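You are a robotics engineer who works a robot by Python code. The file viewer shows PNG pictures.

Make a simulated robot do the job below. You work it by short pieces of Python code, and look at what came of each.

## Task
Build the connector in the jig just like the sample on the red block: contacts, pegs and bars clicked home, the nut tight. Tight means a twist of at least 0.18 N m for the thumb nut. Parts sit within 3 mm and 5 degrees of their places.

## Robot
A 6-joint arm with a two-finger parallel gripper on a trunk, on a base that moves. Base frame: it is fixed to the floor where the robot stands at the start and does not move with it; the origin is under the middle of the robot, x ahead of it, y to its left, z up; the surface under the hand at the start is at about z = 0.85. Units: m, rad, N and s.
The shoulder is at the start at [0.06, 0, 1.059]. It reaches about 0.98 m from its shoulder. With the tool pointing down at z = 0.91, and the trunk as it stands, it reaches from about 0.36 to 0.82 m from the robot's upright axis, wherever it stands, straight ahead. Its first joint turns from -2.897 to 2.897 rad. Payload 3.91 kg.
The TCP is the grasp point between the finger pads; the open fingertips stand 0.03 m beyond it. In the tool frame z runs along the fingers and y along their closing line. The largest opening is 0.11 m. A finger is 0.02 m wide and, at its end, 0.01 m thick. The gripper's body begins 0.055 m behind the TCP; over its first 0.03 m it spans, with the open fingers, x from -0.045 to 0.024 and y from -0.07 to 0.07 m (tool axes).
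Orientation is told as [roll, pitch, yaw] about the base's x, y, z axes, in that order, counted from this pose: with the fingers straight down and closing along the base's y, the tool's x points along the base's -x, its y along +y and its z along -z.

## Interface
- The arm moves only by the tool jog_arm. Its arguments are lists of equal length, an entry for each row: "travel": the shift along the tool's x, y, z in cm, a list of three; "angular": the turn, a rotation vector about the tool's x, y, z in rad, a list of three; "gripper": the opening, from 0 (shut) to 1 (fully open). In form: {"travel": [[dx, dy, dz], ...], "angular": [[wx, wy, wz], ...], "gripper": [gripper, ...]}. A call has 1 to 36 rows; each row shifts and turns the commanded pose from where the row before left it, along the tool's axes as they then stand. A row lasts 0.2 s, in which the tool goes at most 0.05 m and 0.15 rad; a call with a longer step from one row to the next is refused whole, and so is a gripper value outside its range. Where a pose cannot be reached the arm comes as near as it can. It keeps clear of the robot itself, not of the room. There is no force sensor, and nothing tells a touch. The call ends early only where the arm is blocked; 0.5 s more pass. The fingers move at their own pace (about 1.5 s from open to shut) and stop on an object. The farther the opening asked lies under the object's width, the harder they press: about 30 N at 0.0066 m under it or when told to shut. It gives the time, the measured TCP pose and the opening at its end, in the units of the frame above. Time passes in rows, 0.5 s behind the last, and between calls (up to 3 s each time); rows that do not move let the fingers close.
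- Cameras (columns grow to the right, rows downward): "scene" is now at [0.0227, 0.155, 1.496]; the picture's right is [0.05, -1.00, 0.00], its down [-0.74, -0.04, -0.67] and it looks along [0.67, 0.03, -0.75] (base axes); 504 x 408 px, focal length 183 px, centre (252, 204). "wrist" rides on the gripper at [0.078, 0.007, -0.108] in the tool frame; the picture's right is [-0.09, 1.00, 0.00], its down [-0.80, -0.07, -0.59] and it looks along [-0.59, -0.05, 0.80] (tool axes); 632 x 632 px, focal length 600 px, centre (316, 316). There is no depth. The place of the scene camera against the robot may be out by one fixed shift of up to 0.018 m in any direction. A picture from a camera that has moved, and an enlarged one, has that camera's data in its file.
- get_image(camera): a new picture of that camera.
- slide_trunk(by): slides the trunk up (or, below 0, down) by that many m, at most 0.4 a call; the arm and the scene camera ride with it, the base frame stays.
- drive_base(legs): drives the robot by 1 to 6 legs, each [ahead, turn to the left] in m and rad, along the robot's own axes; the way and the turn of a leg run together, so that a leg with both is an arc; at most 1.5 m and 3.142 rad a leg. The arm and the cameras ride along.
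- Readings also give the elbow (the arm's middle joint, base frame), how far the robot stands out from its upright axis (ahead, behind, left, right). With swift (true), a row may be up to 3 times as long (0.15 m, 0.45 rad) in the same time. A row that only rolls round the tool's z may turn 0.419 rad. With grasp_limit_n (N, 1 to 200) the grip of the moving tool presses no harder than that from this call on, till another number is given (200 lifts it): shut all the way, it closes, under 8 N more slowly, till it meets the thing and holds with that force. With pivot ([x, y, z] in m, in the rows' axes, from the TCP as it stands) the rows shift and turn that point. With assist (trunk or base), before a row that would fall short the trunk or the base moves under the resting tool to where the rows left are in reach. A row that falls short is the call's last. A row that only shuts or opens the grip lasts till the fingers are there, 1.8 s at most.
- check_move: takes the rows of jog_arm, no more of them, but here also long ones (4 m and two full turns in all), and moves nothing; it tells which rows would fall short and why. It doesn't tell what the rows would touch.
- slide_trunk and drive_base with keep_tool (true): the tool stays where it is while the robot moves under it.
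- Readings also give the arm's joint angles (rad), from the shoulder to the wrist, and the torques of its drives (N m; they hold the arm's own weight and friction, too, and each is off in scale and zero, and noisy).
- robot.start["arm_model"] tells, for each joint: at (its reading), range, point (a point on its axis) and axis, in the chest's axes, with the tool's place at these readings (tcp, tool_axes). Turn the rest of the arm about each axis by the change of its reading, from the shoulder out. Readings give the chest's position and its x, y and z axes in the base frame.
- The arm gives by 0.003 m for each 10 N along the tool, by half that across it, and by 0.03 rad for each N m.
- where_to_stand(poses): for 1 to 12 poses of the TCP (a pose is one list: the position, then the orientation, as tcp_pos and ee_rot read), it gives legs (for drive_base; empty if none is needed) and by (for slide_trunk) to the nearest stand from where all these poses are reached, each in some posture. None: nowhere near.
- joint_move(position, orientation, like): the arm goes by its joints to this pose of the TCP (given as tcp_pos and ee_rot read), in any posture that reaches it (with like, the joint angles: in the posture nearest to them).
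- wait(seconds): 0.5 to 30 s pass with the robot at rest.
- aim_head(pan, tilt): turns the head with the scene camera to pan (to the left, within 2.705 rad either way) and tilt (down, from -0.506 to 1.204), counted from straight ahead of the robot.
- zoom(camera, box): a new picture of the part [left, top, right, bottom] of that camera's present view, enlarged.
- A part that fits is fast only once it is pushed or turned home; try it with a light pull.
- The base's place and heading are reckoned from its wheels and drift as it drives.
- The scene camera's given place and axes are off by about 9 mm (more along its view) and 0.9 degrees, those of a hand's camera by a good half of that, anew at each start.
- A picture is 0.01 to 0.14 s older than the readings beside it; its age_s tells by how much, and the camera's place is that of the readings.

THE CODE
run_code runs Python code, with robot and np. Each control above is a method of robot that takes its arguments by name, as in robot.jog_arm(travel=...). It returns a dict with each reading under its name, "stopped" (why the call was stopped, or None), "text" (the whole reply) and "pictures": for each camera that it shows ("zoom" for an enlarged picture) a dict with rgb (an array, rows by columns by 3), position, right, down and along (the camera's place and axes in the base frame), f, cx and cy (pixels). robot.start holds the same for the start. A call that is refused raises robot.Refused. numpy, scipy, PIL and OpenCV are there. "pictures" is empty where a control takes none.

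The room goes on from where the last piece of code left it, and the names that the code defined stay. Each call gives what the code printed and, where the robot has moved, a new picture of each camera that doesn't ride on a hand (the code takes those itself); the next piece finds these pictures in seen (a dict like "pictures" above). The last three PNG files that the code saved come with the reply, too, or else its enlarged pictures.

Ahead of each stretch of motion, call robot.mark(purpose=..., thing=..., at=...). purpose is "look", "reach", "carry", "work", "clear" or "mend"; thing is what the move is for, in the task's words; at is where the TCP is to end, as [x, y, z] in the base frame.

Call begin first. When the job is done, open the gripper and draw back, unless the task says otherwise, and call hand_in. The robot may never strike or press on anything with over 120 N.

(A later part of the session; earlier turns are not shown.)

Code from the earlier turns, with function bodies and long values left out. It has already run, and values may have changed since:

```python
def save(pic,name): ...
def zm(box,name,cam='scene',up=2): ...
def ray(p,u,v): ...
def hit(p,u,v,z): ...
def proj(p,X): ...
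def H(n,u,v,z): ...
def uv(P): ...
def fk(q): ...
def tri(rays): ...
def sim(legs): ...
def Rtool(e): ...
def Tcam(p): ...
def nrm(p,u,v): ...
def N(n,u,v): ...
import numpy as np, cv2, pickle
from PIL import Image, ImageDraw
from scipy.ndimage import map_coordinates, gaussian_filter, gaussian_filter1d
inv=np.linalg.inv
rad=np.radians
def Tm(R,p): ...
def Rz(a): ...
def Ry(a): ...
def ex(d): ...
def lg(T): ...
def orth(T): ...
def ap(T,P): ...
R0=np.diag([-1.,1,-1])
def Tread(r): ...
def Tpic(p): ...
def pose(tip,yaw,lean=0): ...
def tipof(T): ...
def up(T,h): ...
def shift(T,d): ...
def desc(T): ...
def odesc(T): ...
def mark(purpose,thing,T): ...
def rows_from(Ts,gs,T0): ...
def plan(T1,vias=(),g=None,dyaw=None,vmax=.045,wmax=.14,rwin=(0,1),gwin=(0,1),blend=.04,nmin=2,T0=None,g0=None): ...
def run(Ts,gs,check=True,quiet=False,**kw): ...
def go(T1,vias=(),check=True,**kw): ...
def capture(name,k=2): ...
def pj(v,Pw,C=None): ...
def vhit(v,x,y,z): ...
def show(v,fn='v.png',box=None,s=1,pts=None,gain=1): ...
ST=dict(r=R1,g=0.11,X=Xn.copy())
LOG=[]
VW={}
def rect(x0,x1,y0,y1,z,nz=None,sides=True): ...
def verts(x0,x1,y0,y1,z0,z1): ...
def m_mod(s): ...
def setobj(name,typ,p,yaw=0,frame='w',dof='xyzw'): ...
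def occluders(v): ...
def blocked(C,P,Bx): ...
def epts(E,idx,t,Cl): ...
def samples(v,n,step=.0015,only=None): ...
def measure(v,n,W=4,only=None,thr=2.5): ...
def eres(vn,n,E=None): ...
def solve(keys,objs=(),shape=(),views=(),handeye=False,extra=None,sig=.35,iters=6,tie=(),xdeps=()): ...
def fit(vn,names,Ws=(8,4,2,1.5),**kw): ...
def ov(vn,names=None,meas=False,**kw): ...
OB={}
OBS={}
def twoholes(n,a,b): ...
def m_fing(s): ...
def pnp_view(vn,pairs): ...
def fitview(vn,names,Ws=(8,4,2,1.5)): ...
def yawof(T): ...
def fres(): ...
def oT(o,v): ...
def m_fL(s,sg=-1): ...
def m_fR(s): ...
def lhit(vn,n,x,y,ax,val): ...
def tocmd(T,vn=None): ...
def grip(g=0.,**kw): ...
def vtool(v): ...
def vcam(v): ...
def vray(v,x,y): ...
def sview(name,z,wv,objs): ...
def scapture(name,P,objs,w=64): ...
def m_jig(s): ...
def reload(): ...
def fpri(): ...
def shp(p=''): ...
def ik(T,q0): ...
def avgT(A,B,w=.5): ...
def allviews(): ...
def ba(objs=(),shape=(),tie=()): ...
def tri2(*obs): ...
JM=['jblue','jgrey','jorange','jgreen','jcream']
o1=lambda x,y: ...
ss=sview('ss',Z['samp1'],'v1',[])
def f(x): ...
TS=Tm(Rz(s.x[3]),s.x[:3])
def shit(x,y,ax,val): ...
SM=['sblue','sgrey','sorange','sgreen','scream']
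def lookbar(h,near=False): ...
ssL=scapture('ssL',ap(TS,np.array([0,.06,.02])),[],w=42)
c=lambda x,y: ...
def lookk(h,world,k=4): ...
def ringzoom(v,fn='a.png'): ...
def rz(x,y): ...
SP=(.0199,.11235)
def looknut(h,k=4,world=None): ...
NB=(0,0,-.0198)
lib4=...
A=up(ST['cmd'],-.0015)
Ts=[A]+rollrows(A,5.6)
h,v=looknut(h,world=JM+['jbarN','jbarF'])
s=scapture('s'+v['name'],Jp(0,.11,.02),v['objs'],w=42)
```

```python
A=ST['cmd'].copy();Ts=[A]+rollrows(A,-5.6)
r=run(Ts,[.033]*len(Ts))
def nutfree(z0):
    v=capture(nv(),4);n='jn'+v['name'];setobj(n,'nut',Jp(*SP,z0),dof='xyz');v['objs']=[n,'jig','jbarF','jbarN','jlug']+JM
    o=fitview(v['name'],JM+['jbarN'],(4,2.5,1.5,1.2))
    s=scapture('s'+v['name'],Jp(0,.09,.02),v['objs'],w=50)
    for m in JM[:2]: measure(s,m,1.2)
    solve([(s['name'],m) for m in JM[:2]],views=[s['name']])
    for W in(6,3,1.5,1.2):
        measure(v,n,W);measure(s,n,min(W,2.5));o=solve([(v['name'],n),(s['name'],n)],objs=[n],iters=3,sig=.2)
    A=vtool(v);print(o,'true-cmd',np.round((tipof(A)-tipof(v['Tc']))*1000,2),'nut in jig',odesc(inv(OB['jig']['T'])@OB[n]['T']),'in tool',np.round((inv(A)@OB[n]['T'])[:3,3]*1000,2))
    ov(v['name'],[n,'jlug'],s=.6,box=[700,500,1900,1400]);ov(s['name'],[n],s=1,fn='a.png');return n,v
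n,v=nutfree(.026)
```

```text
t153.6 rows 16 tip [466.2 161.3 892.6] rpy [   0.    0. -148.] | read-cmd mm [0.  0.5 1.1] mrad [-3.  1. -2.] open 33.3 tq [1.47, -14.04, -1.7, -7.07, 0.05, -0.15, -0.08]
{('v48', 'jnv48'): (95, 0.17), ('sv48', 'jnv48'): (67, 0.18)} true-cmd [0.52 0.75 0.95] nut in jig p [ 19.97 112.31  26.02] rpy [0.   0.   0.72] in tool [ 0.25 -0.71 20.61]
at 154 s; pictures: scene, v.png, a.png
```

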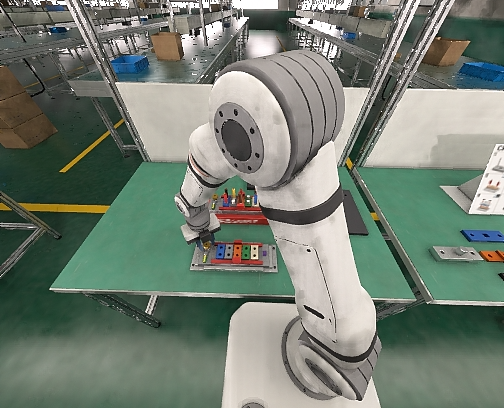

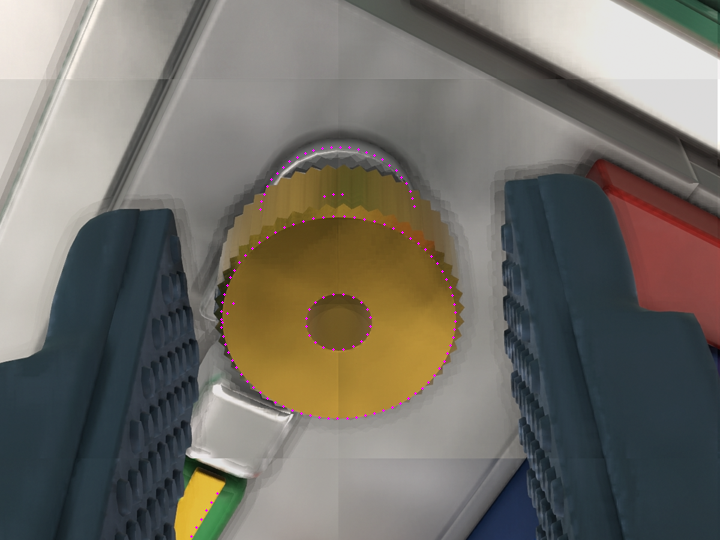

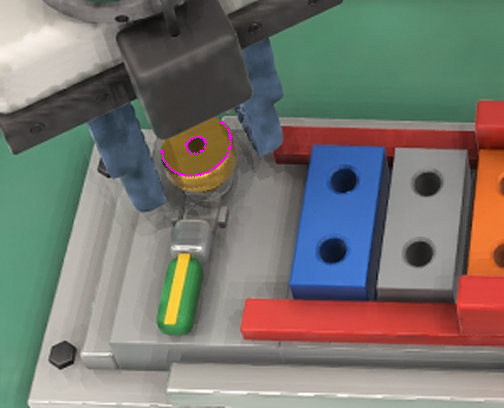

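```python
def stroke(ang,feed,dxy=(0,0)):
    A=shift(ST['cmd'],[dxy[0],dxy[1],0]);Ts=[ST['cmd'].copy()]
    part=(ang-.14)/2
    Ts+=rollrows(ST['cmd'],part);B=shift(Ts[-1],[dxy[0],dxy[1],-feed])@Tm(Rz(.14),[0,0,0]);Ts+=[B]+rollrows(B,part)
    return run(Ts,[0.]*len(Ts))
r=stroke(5.6,.0012)
A=ST['cmd'].copy();Ts=[A]+rollrows(A,-5.6)
r=run(Ts,[.033]*len(Ts))
n,v=nutfree(.0243)
```

```text
t158.3 rows 18 tip [466.2 161.3 891.4] rpy [   0.      0.   -108.86] | read-cmd mm [-0.2  2.6  1.4] mrad [-1.  0. -9.] open 24.3 tq [1.03, -14.48, -1.79, -6.88, 0.09, -0.22, -0.19]
t162.2 rows 16 tip [466.2 161.3 891.4] rpy [   0.    0. -148.] | read-cmd mm [0.9 1.1 2.6] mrad [-4. -3.  0.] open 32.6 tq [1.22, -14.81, -1.72, -6.76, 0.04, -0.21, -0.08]
{('v49', 'jnv49'): (95, 0.18), ('sv49', 'jnv49'): (67, 0.25)} true-cmd [0.84 0.21 1.86] nut in jig p [ 19.91 112.31  25.12] rpy [0.   0.   0.72] in tool [ 0.25 -1.34 21.22]
at 162 s; pictures: scene, v.png, a.png
```

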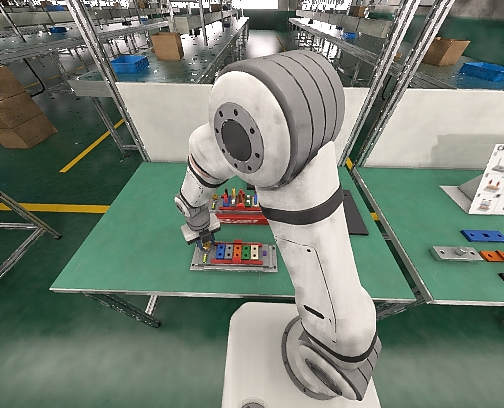

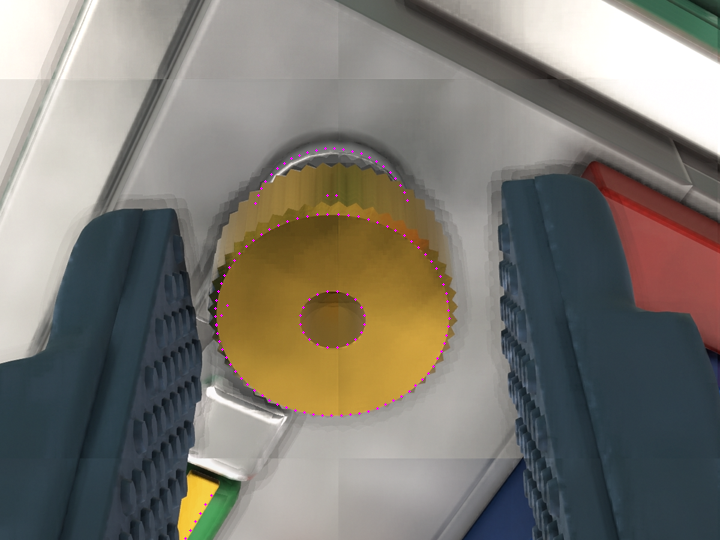

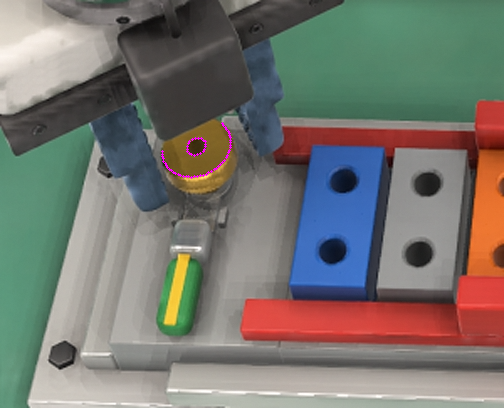

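```python
setobj('snut','nut',[0,0,0],dof='z');OB['snut']['T']=TS@Tm(np.eye(3),[.02,.1123,.023])
ssL['objs']=SM+['sjig','snut','sbn','sbf'];ssL['sig']=np.array([.004]*3+[.002]*3);ssL['d']=ss['d'].copy()
for W in(2,1.5,1.2):
    for m in SM[:3]: measure(ssL,m,W,only=range(4))
    measure(ssL,'sjig',W,only=[49,51]);solve([('ssL',m) for m in SM[:3]+['sjig']],views=['ssL'],sig=.2)
for W in(4,2,1.2): measure(ssL,'snut',W);o=solve([('ssL','snut')],objs=['snut'],sig=.2)
print(o,odesc(inv(TS)@OB['snut']['T']))
ov('ssL',['snut','sblue','sgrey','sjig'],s=2,fn='b.png')
r=stroke(5.6,.0007)
print(r['text'])
```

```text
{('ssL', 'snut'): (95, 0.77)} p [ 20.   112.3   23.33] rpy [0. 0. 0.]
t166.6 rows 18 tip [466.2 161.3 890.7] rpy [   0.      0.   -108.86] | read-cmd mm [-0.2  1.8  1.4] mrad [ 2. -5. -7.] open 24.8 tq [0.43, -14.2, -1.74, -4.45, -0.07, 0.31, -0.07]
time: 166.6
tcp_pos: [0.2931, 0.3973, 0.9221]
ee_rot: [0.004, 0.003, -1.308]
opening: 0.0248
joint angles: [-0.855, 0.412, 0.0, 2.124, -0.005, 0.6, 2.744]
joint torques: [0.43, -14.2, -1.74, -4.45, -0.07, 0.31, -0.07]
elbow: [0.2573, 0.158, 1.413]
joints allow a turn about the tool's z of: [0.175, -5.76]
trunk travel left (down, up): [-0.484, 0.126]
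robot x, y, heading: [0.1795, -0.0659, 0.576]
stands out: [0.408, 0.26, 0.428, 0.263]
chest position: [0.181, -0.0687, 1.0599]
chest axes: [[0.8393, 0.5437, -0.0003], [-0.5437, 0.8393, -0.0002], [0.0001, 0.0003, 1.0]]
head pan, tilt: [0.051, 0.841]
at 167 s; pictures: scene, b.png
```

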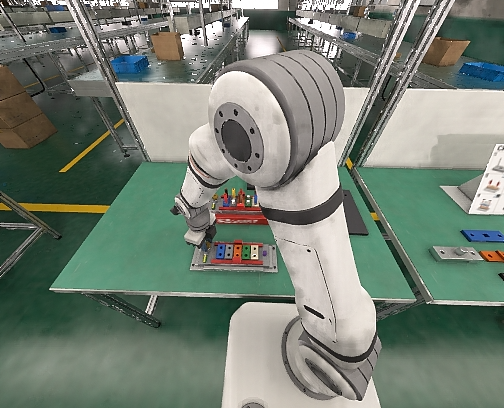

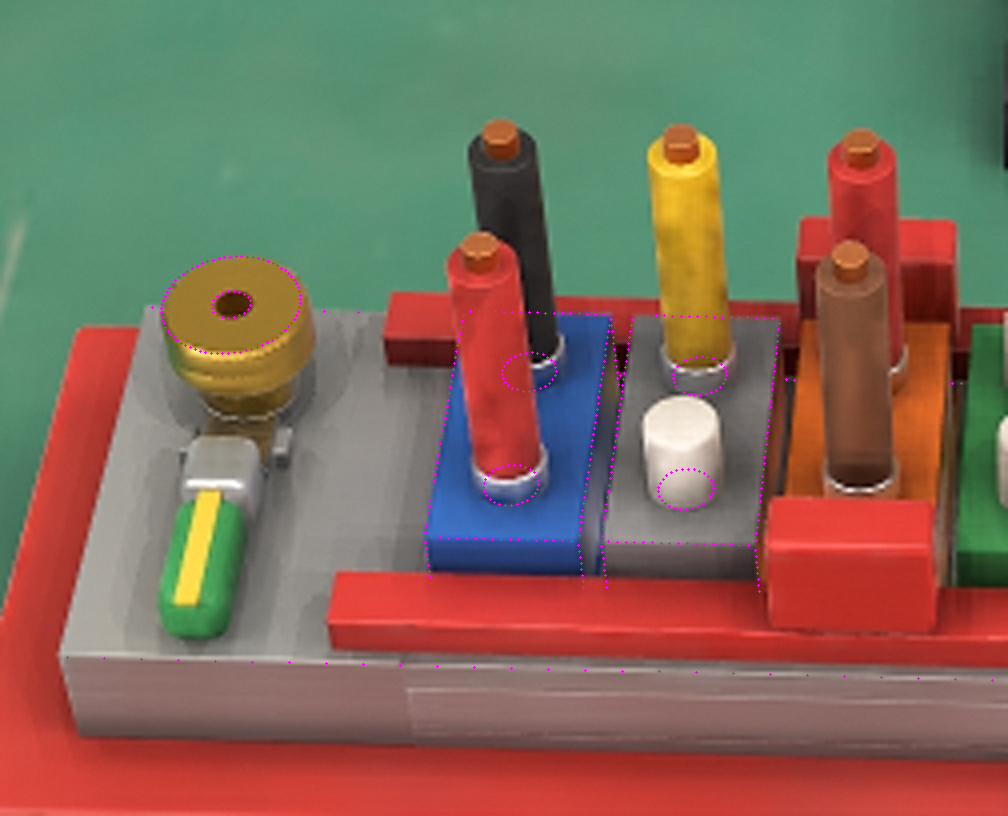

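```python
A=ST['cmd'].copy();Ts=[A]+rollrows(A,-5.6)
r=run(Ts,[.033]*len(Ts))
n,v=nutfree(.0243)
r=stroke(5.6,.0006,dxy=(0,.0003))
```

```text
t170.5 rows 16 tip [466.2 161.3 890.7] rpy [   0.    0. -148.] | read-cmd mm [-0.5  1.8  1. ] mrad [-2. -0.  2.] open 32.8 tq [0.54, -14.31, -1.82, -7.06, 0.0, -0.15, -0.1]
{('v50', 'jnv50'): (95, 0.2), ('sv50', 'jnv50'): (66, 0.27)} true-cmd [-0.1   1.18  1.31] nut in jig p [ 19.96 112.32  24.45] rpy [0.   0.   0.72] in tool [ 0.56 -0.02 20.65]
t175.1 rows 18 tip [466.2 161.6 890.1] rpy [   0.      0.   -108.86] | read-cmd mm [ 1.6 -0.1  1.5] mrad [-3.  4. -7.] open 25.4 tq [-0.18, -14.34, -1.82, -8.38, 0.13, -0.56, -0.06]
at 175 s; pictures: scene, v.png, a.png
```

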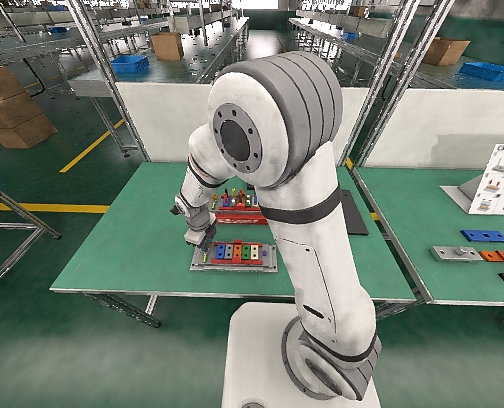

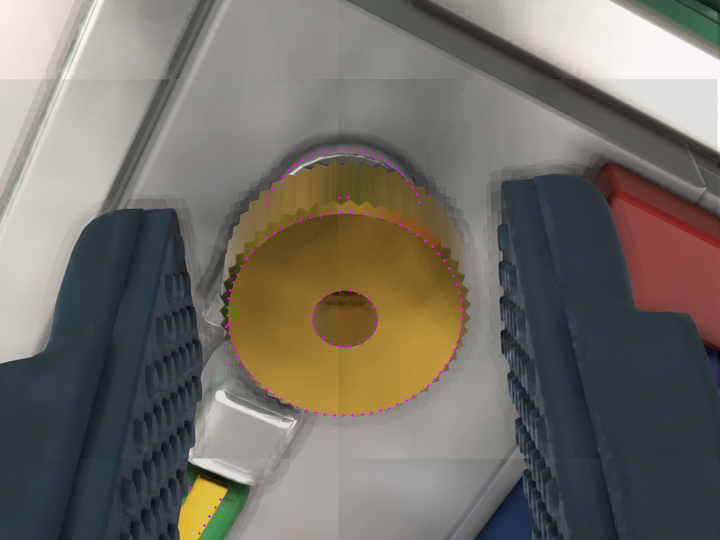

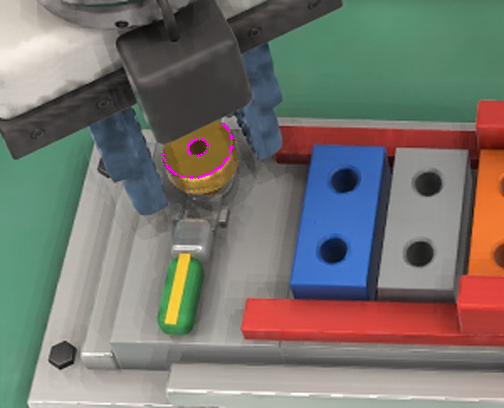

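```python
A=ST['cmd'].copy();Ts=[A]+rollrows(A,-5.6)
r=run(Ts,[.033]*len(Ts))
n,v=nutfree(.0236)
r=stroke(5.6,.0005)
print(r['joint angles'],[robot.get_image(camera='wrist').get('joint torques') for i in range(1)])
```

```text
t179.0 rows 16 tip [466.2 161.6 890.1] rpy [   0.    0. -148.] | read-cmd mm [0.7 0.9 0.3] mrad [-3. -3. -1.] open 33.0 tq [0.46, -14.87, -1.76, -6.52, 0.06, -0.27, -0.11]
{('v51', 'jnv51'): (95, 0.19), ('sv51', 'jnv51'): (65, 0.2)} true-cmd [-0.23  1.14  1.18] nut in jig p [ 20.09 112.26  23.49] rpy [0.   0.   0.72] in tool [ 0.63  0.41 20.88]
t183.7 rows 18 tip [466.2 161.6 889.6] rpy [   0.      0.   -108.86] | read-cmd mm [1.2 0.5 2.1] mrad [ 4.  1. -9.] open 25.0 tq [0.69, -14.48, -1.68, -6.29, -0.04, -0.24, -0.08]
[-0.852, 0.415, 0.0, 2.124, 0.003, 0.599, 2.731] [None]
at 184 s; pictures: scene, v.png, a.png
```

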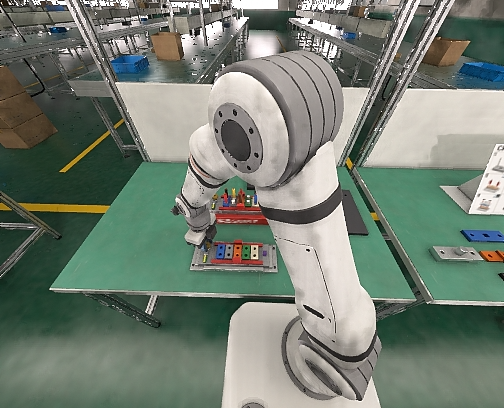

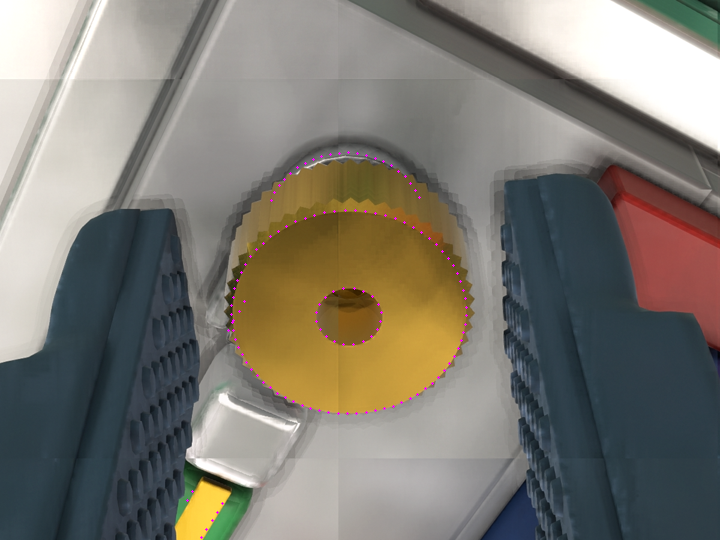

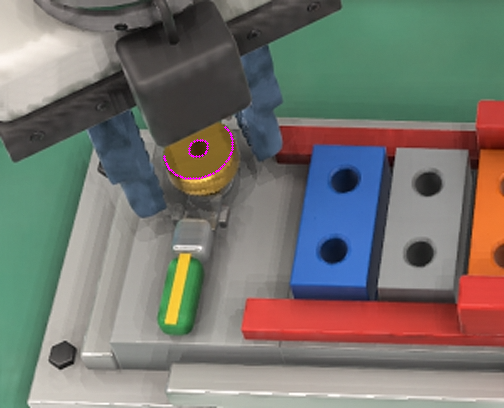

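```python
A=ST['cmd'].copy();Ts=[A]+rollrows(A,-5.6)
r=run(Ts,[.033]*len(Ts))
n,v=nutfree(.0227)
print('tip z in jig',ap(inv(OB['jig']['T']),tipof(vtool(v))))
```

```text
t187.5 rows 16 tip [466.2 161.6 889.6] rpy [   0.    0. -148.] | read-cmd mm [1.  1.6 2.5] mrad [-1.  1.  2.] open 33.2 tq [0.84, -14.28, -1.74, -6.97, 0.04, -0.26, -0.08]
{('v52', 'jnv52'): (95, 0.21), ('sv52', 'jnv52'): (67, 0.19)} true-cmd [-0.04  1.53  1.33] nut in jig p [ 20.12 112.22  22.99] rpy [0.   0.   0.72] in tool [ 0.23  0.65 21.03]
tip z in jig [0.0196 0.1126 0.014 ]
at 188 s; pictures: scene, v.png, a.png
```

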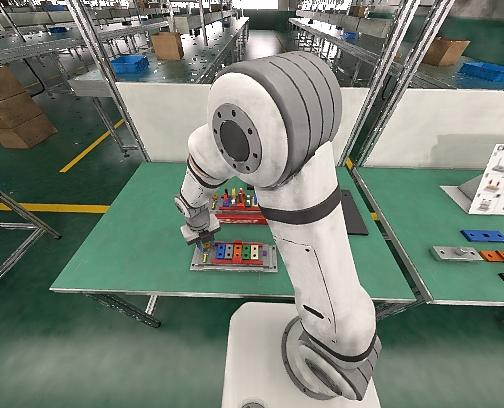

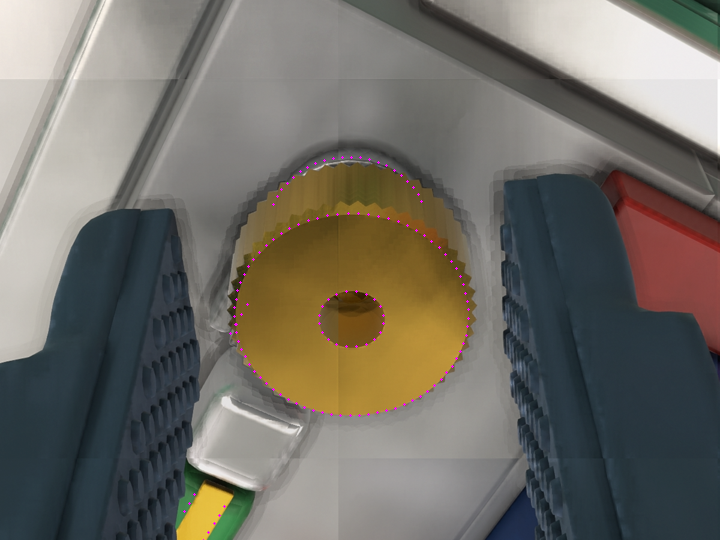

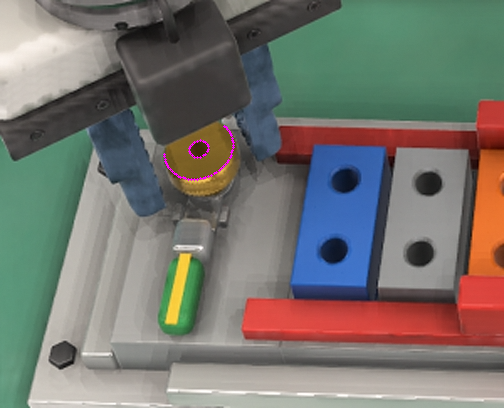

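```python
def knurl(fn=None):
    z=robot.zoom(camera='wrist',box=[262,185,378,301])['pictures']['zoom'];return np.asarray(z['rgb'])
def twist(a,n=2):
    Ts=[ST['cmd']@Tm(Rz(a*(i+1)/n),[0,0,0]) for i in range(n)];r=run(Ts,[0.]*n);print('   q7',r['joint angles'][6],'tq7',r['joint torques'][6]);return knurl()
r=grip();print(r['joint angles']);K=[knurl()]
K.append(twist(.24))
Image.fromarray(np.hstack(K)).save('a.png')
```

```text
t189.1 rows 1 tip [466.2 161.6 889.6] rpy [   0.    0. -148.] | read-cmd mm [1.5 1.3 2.2] mrad [-1. -1. -5.] open 24.7 tq [1.01, -15.63, -1.69, -7.76, 0.05, -0.3, -0.19]
[-0.853, 0.419, 0.0, 2.119, -0.002, 0.606, -2.864]
t190.1 rows 2 tip [466.2 161.6 889.6] rpy [   0.      0.   -161.75] | read-cmd mm [1.  1.1 2.6] mrad [-6.  2.  0.] open 25.3 tq [1.17, -15.25, -1.7, -8.06, 0.03, -0.29, -0.08]
   q7 -2.628 tq7 -0.08
at 190 s; pictures: scene, a.png
```

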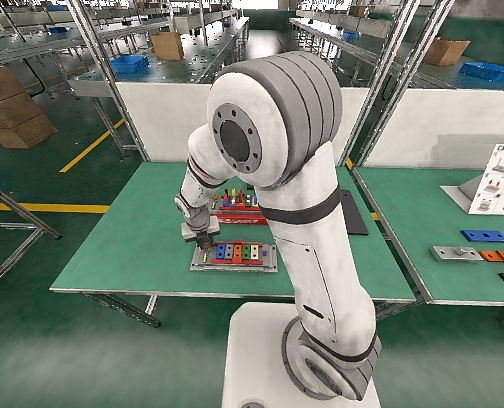

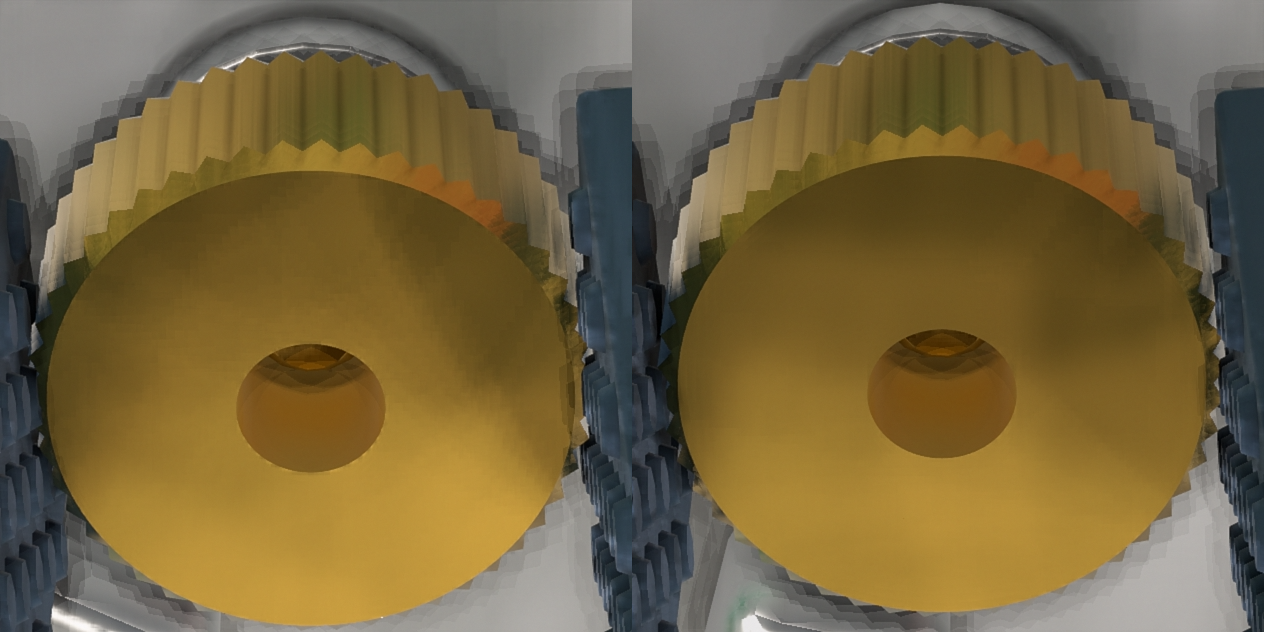

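```python
print('q7 torque so far',np.round(np.mean([l[5][6] for l in LOG]),3),np.round(np.std([l[5][6] for l in LOG]),3))
K=[knurl()];K.append(twist(.07,1))
Image.fromarray(np.hstack(K)).save('a.png')
```

```text
q7 torque so far -0.117 0.042
t190.6 rows 1 tip [466.2 161.6 889.6] rpy [   0.      0.   -165.76] | read-cmd mm [1.3 1.2 2.8] mrad [-4.  3.  2.] open 25.1 tq [1.04, -15.42, -1.66, -7.7, 0.02, -0.24, -0.01]
   q7 -2.562 tq7 -0.01
at 191 s; pictures: scene, a.png
```

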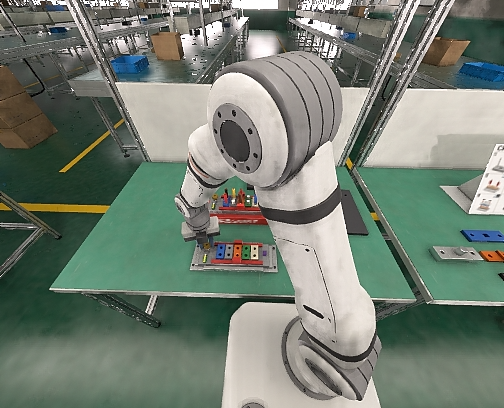

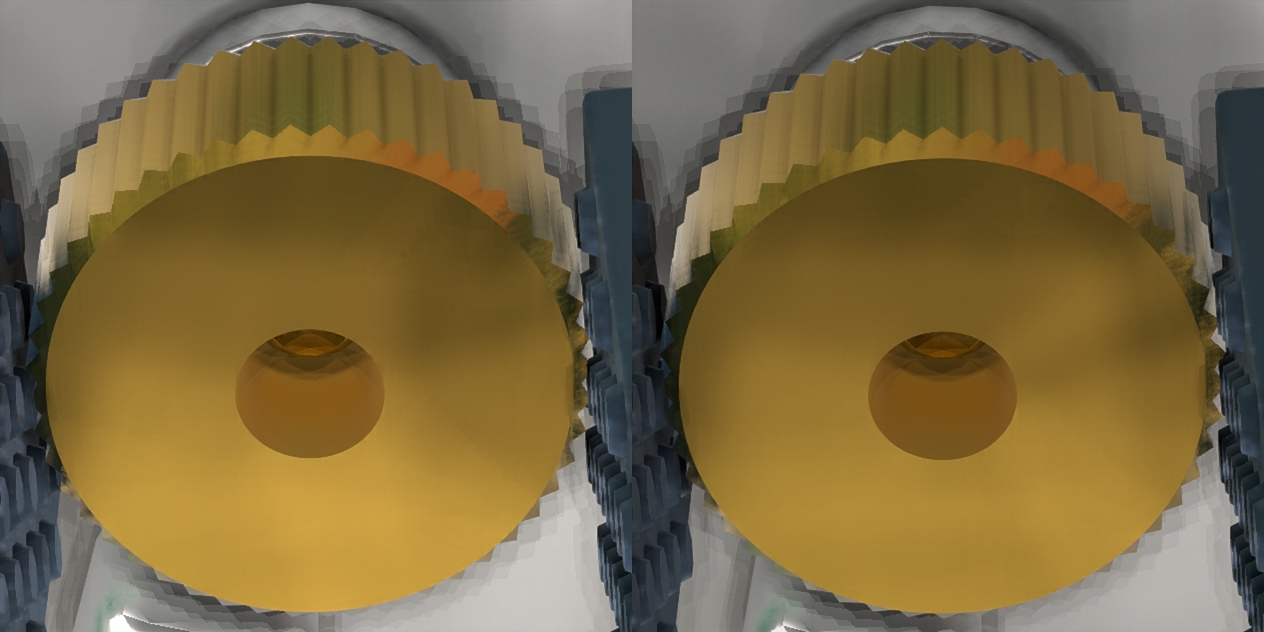

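```python
r=run([ST['cmd'].copy()]*2,[0.,0.],check=False,grasp_limit_n=200)
K=[knurl()];K.append(twist(.07,1))
Image.fromarray(np.hstack(K)[:330]).save('a.png')
```

```text
t191.3 rows 2 tip [466.2 161.6 889.6] rpy [   0.      0.   -165.76] | read-cmd mm [1.3 1.2 2.8] mrad [-4.  1. -6.] open 24.9 tq [1.0, -15.37, -1.69, -8.02, 0.1, -0.26, -0.09]
t191.9 rows 1 tip [466.2 161.6 889.6] rpy [   0.      0.   -169.77] | read-cmd mm [1.2 1.7 2. ] mrad [-3.  4. -4.] open 24.8 tq [1.21, -15.19, -1.77, -7.99, 0.14, -0.2, -0.01]
   q7 -2.489 tq7 -0.01
at 192 s; pictures: scene, a.png
```

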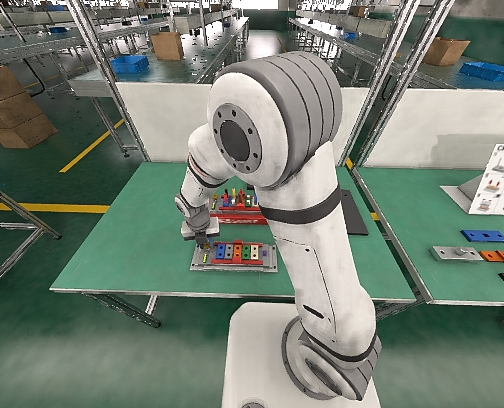

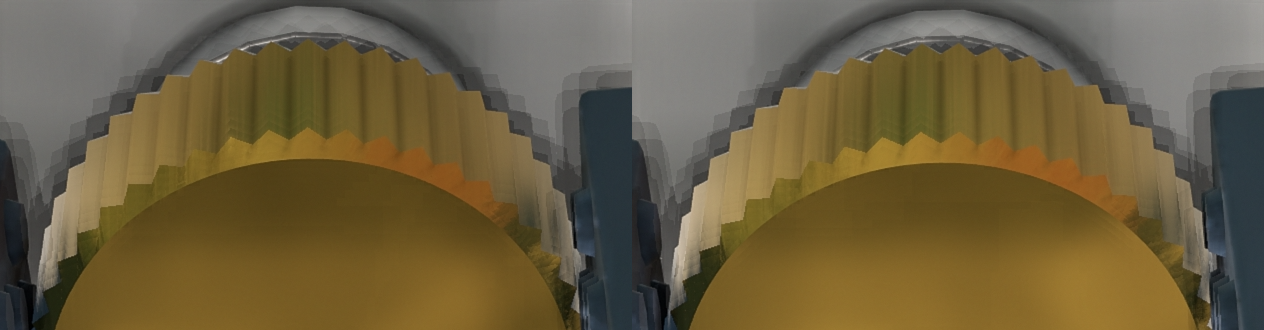

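```python
def knurl_phase(Nt=None,show_=False):
    v=capture(nv(),4);hh='hut';hold(hh,'nut',Tm(R0,[0,0,.0211]),dof='xy');v['objs']=[hh]
    fit(v['name'],[hh],(6,3,1.5,1.2),objs=[hh],sig=.2)
    a=np.linspace(-1.0,1.0,800);T=oT(OB[hh],v);prof=[]
    for z in(-.0104,-.0106,-.0108,-.011,-.0112):
        P=ap(T,np.c_[-.0127*np.cos(a),.0127*np.sin(a),np.full_like(a,z)]);x=pj(v,P);im=v['img'].astype(np.float32)
        prof.append(map_coordinates(im[...,0]-im[...,2],[x[:,1]-.5,x[:,0]-.5],order=1))
    P=[ap(T,np.c_[-r_*np.cos(a),r_*np.sin(a),np.full_like(a,-.001)]) for r_ in(.0126,.0128)]
    p=np.mean([map_coordinates(v['img'][...,0].astype(np.float32),[pj(v,q)[:,1]-.5,pj(v,q)[:,0]-.5],order=1) for q in P],0)
    p=(p-gaussian_filter1d(p,40))*np.hanning(len(a))
    if Nt is None:
        Ns=np.arange(30,60,.25);print('teeth',Ns[np.argmax([abs((p*np.exp(-1j*N_*a)).sum()) for N_ in Ns])]);return p,a,v
    return p,a,v
p0,a_,v=knurl_phase();q0=ST['r']['joint angles'][6];y0=yawof(vtool(v))
K=[knurl()];K.append(twist(.6,2))
p1,a_,v=knurl_phase();q1=ST['r']['joint angles'][6];y1=yawof(vtool(v))
for Nt in(44,45,46,47,48):
    d=np.angle((p1*np.exp(-1j*Nt*a_)).sum()/(p0*np.exp(-1j*Nt*a_)).sum())/Nt;per=2*np.pi/Nt
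    print(Nt,'pattern shift',round(d,4),'hand turn mod tooth',round(((q1-q0)+per/2)%per-per/2,4))
Image.fromarray(np.hstack(K)[:330]).save('a.png')
```

```text
teeth 48.0
t193.3 rows 2 tip [466.2 161.6 889.6] rpy [  0.     0.   155.85] | read-cmd mm [0.8 1.6 2.2] mrad [-4. -2. -5.] open 24.8 tq [1.0, -12.79, -1.73, -6.19, 0.06, -0.32, -0.11]
   q7 -1.878 tq7 -0.11
teeth 48.0
44 pattern shift -0.0515 hand turn mod tooth 0.0398
45 pattern shift -0.046 hand turn mod tooth 0.0525
46 pattern shift -0.0413 hand turn mod tooth 0.0646
47 pattern shift -0.037 hand turn mod tooth -0.0574
48 pattern shift -0.0328 hand turn mod tooth -0.0435
at 193 s; pictures: scene, a.png
```

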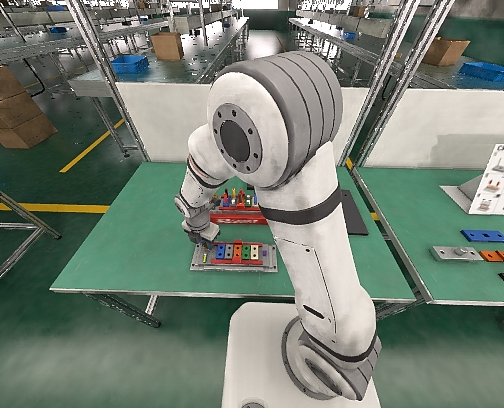

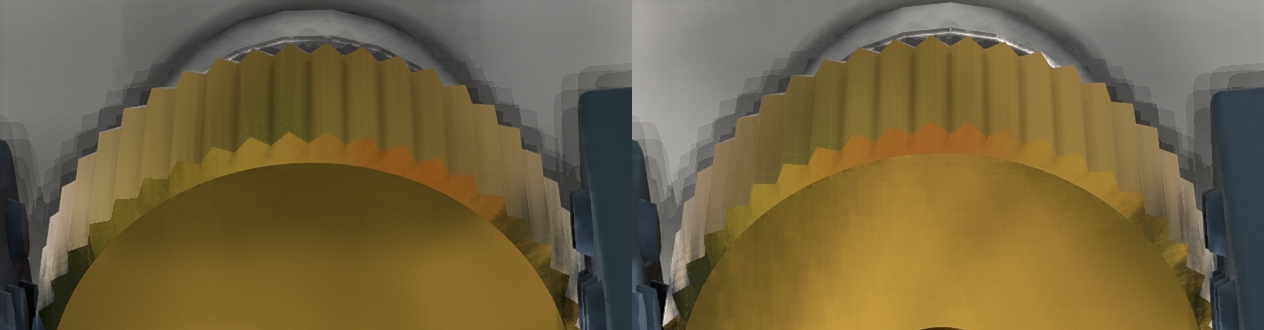

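```python
print('tool yaw change',rad((y0-y1)%360),q1-q0)
def nutangle(vn,Tw):
    v=VW[vn];C=vcam(v);Cl=C[:3,3]-Tw;a0=np.arctan2(Cl[1],Cl[0]);a=a0+np.linspace(-1.0,1.0,800)
    P=[Tw+np.c_[r_*np.cos(a),r_*np.sin(a),np.full_like(a,-.001)] for r_ in(.0126,.0128)]
    p=np.mean([map_coordinates(v['img'][...,0].astype(np.float32),[pj(v,q)[:,1]-.5,pj(v,q)[:,0]-.5],order=1) for q in P],0)
    p=(p-gaussian_filter1d(p,40))*np.hanning(len(a));c=(p*np.exp(-1j*48*a)).sum();return round(-np.angle(c)/48%(2*np.pi/48),4),round(abs(c))
for vn in['v48','v49','v50','v51','v52','v53','v54']:
    v_=VW[vn];hold('hut','nut',Tm(R0,[0,0,.0211]),dof='xy');objs=v_['objs'];v_['objs']=['hut']
    fit(vn,['hut'],(8,4,1.5,1.2),objs=['hut'],sig=.2);v_['objs']=objs;OBS.pop((vn,'hut'))
    print(vn,round(yawof(vtool(v_)),2),np.round(OB['hut']['T'][:3,3]*1000,2),nutangle(vn,oT(OB['hut'],v_)[:3,3]))
print('free stroke mod tooth',-5.6%(2*np.pi/48))
Image.fromarray(np.hstack([VW[n]['img'][720:1260,1020:1540] for n in('v53','v54')])).save('a.png')
```

```text
tool yaw change 0.601932905805811 0.611
v48 31.93 [-0.03 -0.73 21.1 ] (np.float64(0.0378), 1603)
v49 32.06 [ 0.3  -1.34 21.1 ] (np.float64(0.0262), 1851)
v50 32.15 [ 0.3  -0.08 21.1 ] (np.float64(0.0412), 1698)
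v51 32.05 [ 0.5   0.38 21.1 ] (np.float64(0.0688), 2248)
v52 32.11 [ 0.18  0.62 21.1 ] (np.float64(0.0358), 2049)
v53 10.06 [ 0.15  0.03 21.1 ] (np.float64(0.0341), 3075)
v54 -24.42 [ 0.6   0.07 21.1 ] (np.float64(0.0539), 2557)
free stroke mod tooth 0.028686837681712624
at 193 s; pictures: a.png
```

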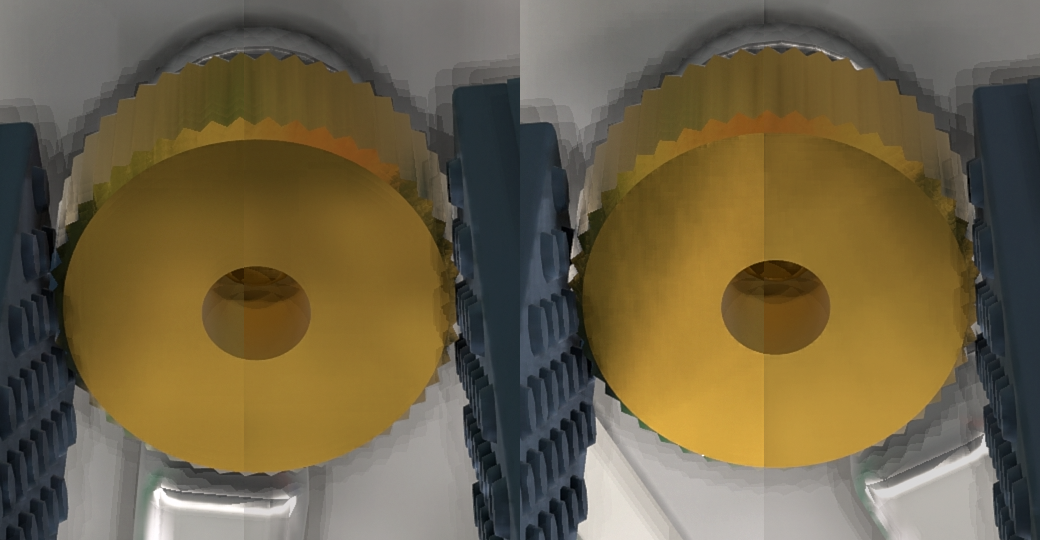

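```python
def nutphase():
    v_=capture(nv(),4);hold('hut','nut',Tm(R0,[0,0,.0211]),dof='xy');v_['objs']=['hut']
    fit(v_['name'],['hut'],(8,4,1.5,1.2),objs=['hut'],sig=.2);OBS.pop((v_['name'],'hut'))
    print(v_['name'],round(yawof(vtool(v_)),2),np.round(OB['hut']['T'][:3,3]*1000,2),nutangle(v_['name'],oT(OB['hut'],v_)[:3,3]));return v_
twist(1.2,3);v=nutphase()
show(v,box=[800,500,1800,1500],s=.7)
```

```text
t194.4 rows 3 tip [466.2 161.6 889.6] rpy [ 0.   0.  87.1] | read-cmd mm [0.9 1.7 1.7] mrad [-3.  0. -5.] open 24.3 tq [0.83, -14.25, -1.7, -6.88, -0.01, -0.26, 0.02]
   q7 -0.682 tq7 0.02
v55 -93.1 [ 0.33 -0.04 21.1 ] (np.float64(0.0282), 4320)
at 194 s; pictures: scene, v.png
```

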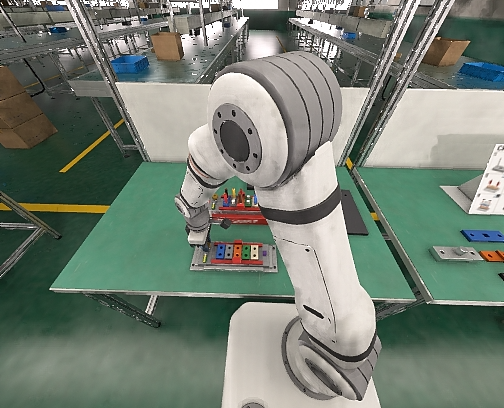

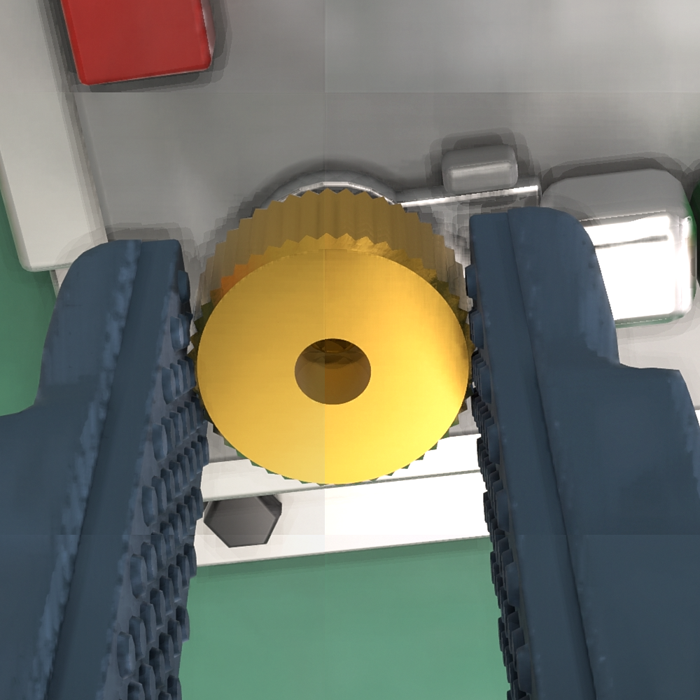

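```python
print('now',[robot.wait(seconds=.5)['joint torques'][6] for i in range(2)])
r=run([ST['cmd']@Tm(Rz(.015),[0,0,0])],[0.]);print(r['joint angles'][6])
for i in range(2):
    w_=robot.wait(seconds=.5);print(w_['joint torques'][6],w_['joint angles'][6])
v=nutphase();Image.new('RGB',(8,8)).save('n.png')
```

```text
now [-0.02, -0.02]
t195.7 rows 1 tip [466.2 161.6 889.6] rpy [ 0.    0.   86.24] | read-cmd mm [0.9 1.7 1.6] mrad [-4.  0.  6.] open 24.5 tq [0.78, -14.01, -1.68, -6.9, -0.01, -0.21, 0.01]
-0.677
-0.05 -0.668
-0.11 -0.667
v56 -93.54 [ 0.43 -0.06 21.1 ] (np.float64(0.0344), 4681)
at 197 s; pictures: scene, n.png
```

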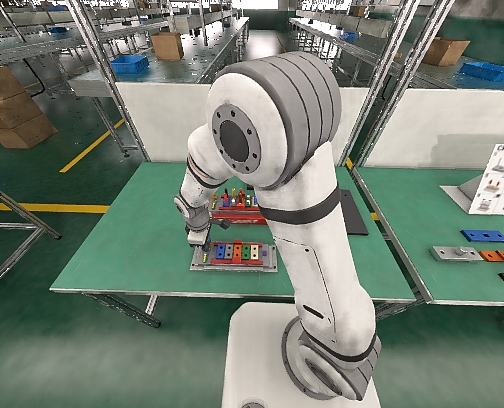

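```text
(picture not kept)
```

```python
def nutz():
    v_=capture(nv(),4);hold('hut','nut',Tm(R0,[0,0,.0211]),dof='xyz');v_['objs']=['hut']
    fit(v_['name'],['hut'],(10,6,3,1.5,1.2),objs=['hut'],sig=.2);OBS.pop((v_['name'],'hut'));print(v_['name'],'nut in hand',np.round(OB['hut']['T'][:3,3]*1000,2));return v_
va=nutz()
line([(up(ST['cmd'],.007),3)])
v=nutz();print('background',moved(va,v,[150,20,480,170]),'nut',moved(va,v,[290,235,345,280]))
w_=robot.wait(seconds=.5);print(w_['joint torques'])
v=nutz();print('background',moved(va,v,[150,20,480,170]),'nut',moved(va,v,[290,235,345,280]))
show(v,box=[800,500,1800,1500],s=.5)
```

```text
v57 nut in hand [ 0.24 -0.07 21.47]
t197.5 rows 3 tip [466.2 161.6 896.6] rpy [ 0.    0.   86.24] | read-cmd mm [ 0.7  1.6 -1.5] mrad [-4.  2. -4.] open 24.5 tq [0.39, -17.66, -1.74, -9.65, -0.07, -0.42, -0.14]
v58 nut in hand [ 0.53 -0.04 21.16]
background [ 1.21 -1.08] nut [-0.01 -0.45]
[0.38, -17.2, -1.79, -10.17, 0.03, -0.42, -0.25]
v59 nut in hand [ 0.55 -0.04 21.14]
background [ 1.34 -1.11] nut [ 0.   -0.48]
at 198 s; pictures: scene, v.png
```

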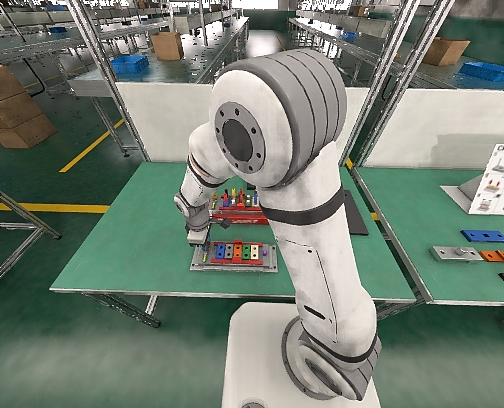

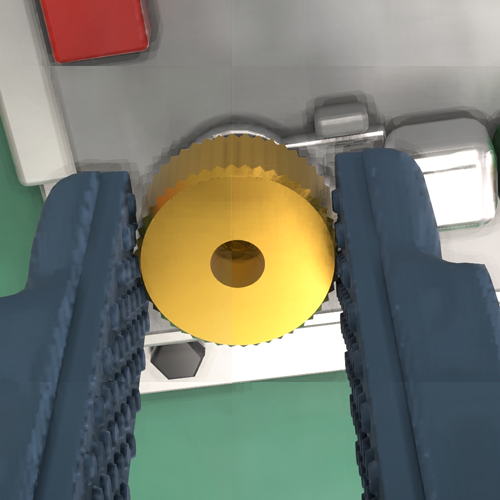

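```python
mark('mend','connector frame in the jig',up(ST['cmd'],-.0075))
line([(up(ST['cmd'],-.0078),3)])
v=nutz();print('frame',moved(va,v,[150,20,480,170]),'nut',moved(va,v,[290,235,345,280]),'bolt',moved(va,v,[272,300,330,335]))
s=scapture('sj5',Jp(0,0,.01),['jig','jbarF','jbarN','jkey']+JM,w=84)
for n in JM[1:]+['jig']: measure(s,n,1.5)
print(solve([('sj5',n) for n in JM[1:]+['jig']],views=['sj5']),s['d']*1000)
ov('sj5',s=2.4,fn='a.png',box=[0,90,504,320])
Image.fromarray(np.hstack([x['img'][500:1500:2,800:1800:2] for x in(va,v)])).save('b.png')
```

```text
t198.8 rows 3 tip [466.2 161.6 888.8] rpy [ 0.    0.   86.24] | read-cmd mm [-0.1  2.5  2.7] mrad [-4.  0. -4.] open 24.5 tq [1.42, -13.06, -1.68, -4.41, -0.04, 0.04, -0.17]
v60 nut in hand [ 0.22 -0.07 21.63]
frame [-0.83 -0.43] nut [-0.01 -0.27] bolt [-0.28 -1.27]
{('sj5', 'jgrey'): (180, 0.28), ('sj5', 'jorange'): (152, 0.2), ('sj5', 'jgreen'): (180, 0.41), ('sj5', 'jcream'): (180, 0.18), ('sj5', 'jig'): (58, 0.33)} [ 0.2089  0.0416 -0.11   -0.108   0.3184 -0.0047]
at 199 s; pictures: scene, a.png, b.png
```

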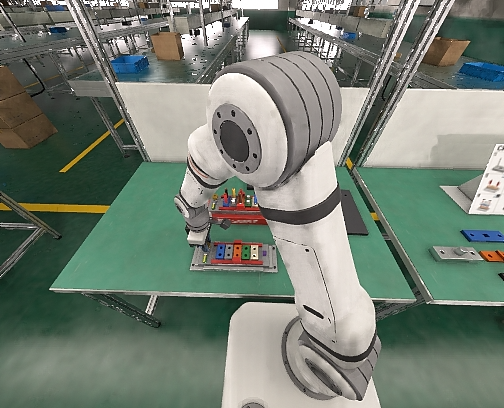

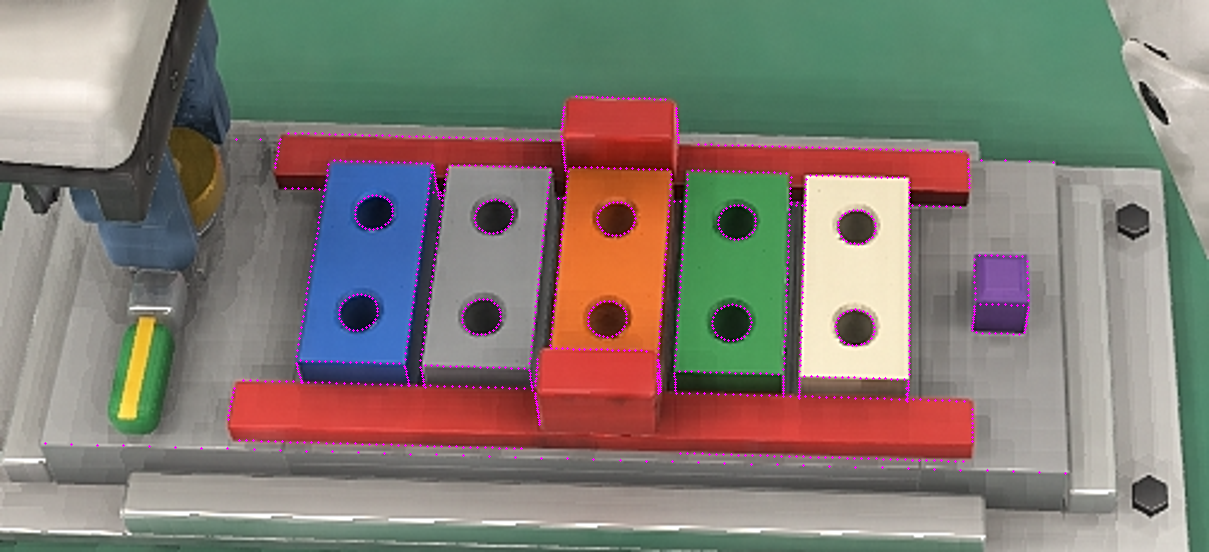

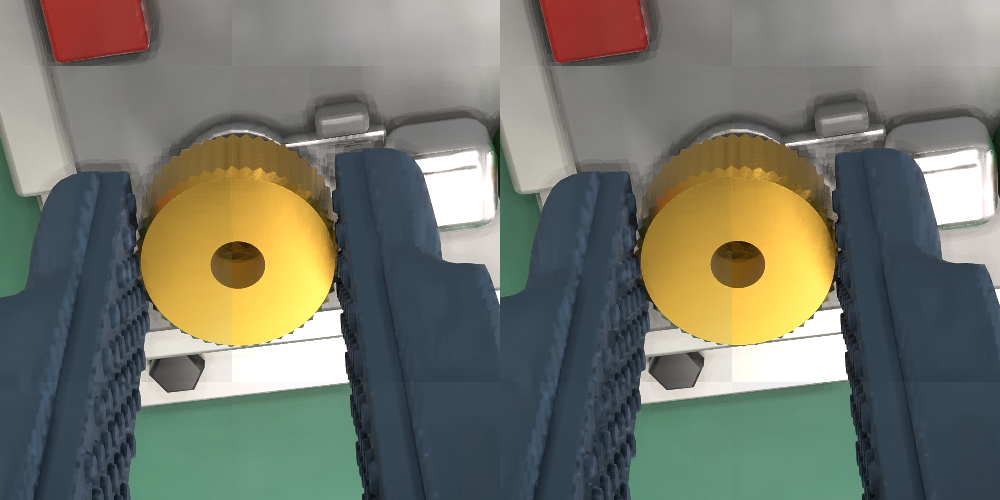

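```python
vb=v
line([(up(ST['cmd'],-.0062),3)])
v=nutz();print('frame',moved(vb,v,[150,20,480,170]),'nut',moved(vb,v,[290,235,345,280]))
w_=robot.wait(seconds=.5);print(w_['joint torques'])
v=nutz();print('frame',moved(vb,v,[150,20,480,170]),'nut',moved(vb,v,[290,235,345,280]))
Image.new('RGB',(8,8)).save('n.png')
```

```text
t199.8 rows 3 tip [466.2 161.6 882.6] rpy [ 0.    0.   86.24] | read-cmd mm [0.8 0.5 8.3] mrad [ 3. -1. -2.] open 24.5 tq [1.89, -8.02, -1.85, -1.94, -0.2, -0.4, -0.17]
v61 nut in hand [ 0.02 -0.09 21.09]
frame [-0.41  1.24] nut [0.05 1.83]
[1.8, -8.65, -1.64, -2.15, -0.31, -0.25, -0.13]
v62 nut in hand [ 0.03 -0.08 20.95]
frame [-0.52  1.39] nut [0.02 2.12]
at 200 s; pictures: scene, n.png
```

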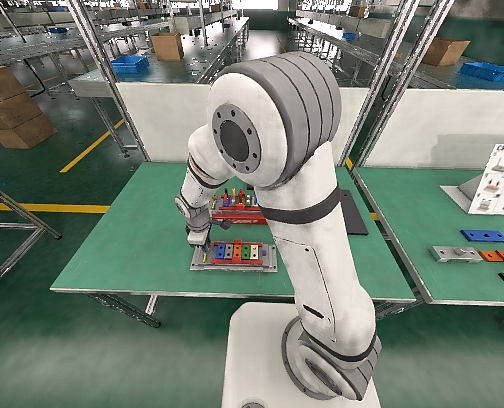

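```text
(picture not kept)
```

```python
def fingergap(vn):
    v_=VW[vn];out=[]
    im=gaussian_filter(v_['img'].astype(np.float32),(2,1,0));f=im[...,2]-im[...,0]
    for y in(1200,1300,1400):
        row=f[y];
        out.append(row)
    return out
ref=VW['v44']
for vn in['v44','v45','v46','v47','v53','v54','v55','v57','v62','v48']:
    a=moved(ref,VW[vn],[200,300,245,380]);b=moved(ref,VW[vn],[385,300,425,380]);print(vn,a,b,None if a is None or b is None else round((b[0]-a[0])*.105/600*1000,3))
for t,Cc,M,o,q,tq in LOG[-24:]: print(t,round(o*1000,1),tq)
Image.fromarray(np.hstack([VW[n]['img'][760:1660:2,700:1900:2] for n in('v44','v57')])).save('a.png')
```

```text
v44 [0. 0.] [ 0. -0.] 0.0
v45 [ 0.03 -0.01] [-0.    0.11] -0.005
v46 [0.01 0.01] [0.  0.1] -0.002
v47 [-0.35  0.15] [-0.25 -1.29] 0.017
v53 [1.47 0.19] [-1.28  0.9 ] -0.481
v54 [1.62 0.28] [-1.11  0.66] -0.478
v55 [2.54 0.6 ] [-1.6 -0. ] -0.724
v57 [3.12 0.25] [-1.97 -0.27] -0.891
v62 None [-1.81  0.12] None
v48 None [ -8.53 -25.29] None
143.7 25.4 [  0.84 -14.28  -1.7   -7.61  -0.06  -0.12  -0.09]
145.1 25.4 [  0.78 -14.7   -1.63  -6.92  -0.02  -0.24  -0.12]
146.0 25.4 [  0.81 -14.3   -1.74  -6.64  -0.05  -0.24  -0.09]
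149.5 25.4 [  0.85 -14.53  -1.78  -6.75  -0.09  -0.26  -0.12]
153.6 33.3 [  1.47 -14.04  -1.7   -7.07   0.05  -0.15  -0.08]
158.3 24.3 [  1.03 -14.48  -1.79  -6.88   0.09  -0.22  -0.19]
162.2 32.6 [  1.22 -14.81  -1.72  -6.76   0.04  -0.21  -0.08]
166.6 24.8 [  0.43 -14.2   -1.74  -4.45  -0.07   0.31  -0.07]
170.5 32.8 [  0.54 -14.31  -1.82  -7.06   0.    -0.15  -0.1 ]
175.1 25.4 [ -0.18 -14.34  -1.82  -8.38   0.13  -0.56  -0.06]
179.0 33.0 [  0.46 -14.87  -1.76  -6.52   0.06  -0.27  -0.11]
183.7 25.0 [  0.69 -14.48  -1.68  -6.29  -0.04  -0.24  -0.08]
187.5 33.2 [  0.84 -14.28  -1.74  -6.97   0.04  -0.26  -0.08]
189.1 24.7 [  1.01 -15.63  -1.69  -7.76   0.05  -0.3   -0.19]
190.1 25.3 [  1.17 -15.25  -1.7   -8.06   0.03  -0.29  -0.08]
190.6 25.1 [  1.04 -15.42  -1.66  -7.7    0.02  -0.24  -0.01]
191.3 24.9 [  1.   -15.37  -1.69  -8.02   0.1   -0.26  -0.09]
191.9 24.8 [  1.21 -15.19  -1.77  -7.99   0.14  -0.2   -0.01]
193.3 24.8 [  1.   -12.79  -1.73  -6.19   0.06  -0.32  -0.11]
194.4 24.3 [  0.83 -14.25  -1.7   -6.88  -0.01  -0.26   0.02]
195.7 24.5 [  0.78 -14.01  -1.68  -6.9   -0.01  -0.21   0.01]
197.5 24.5 [  0.39 -17.66  -1.74  -9.65  -0.07  -0.42  -0.14]
198.8 24.5 [  1.42 -13.06  -1.68  -4.41  -0.04   0.04  -0.17]
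199.8 24.5 [ 1.89 -8.02 -1.85 -1.94 -0.2  -0.4  -0.17]
at 200 s; pictures: a.png
```

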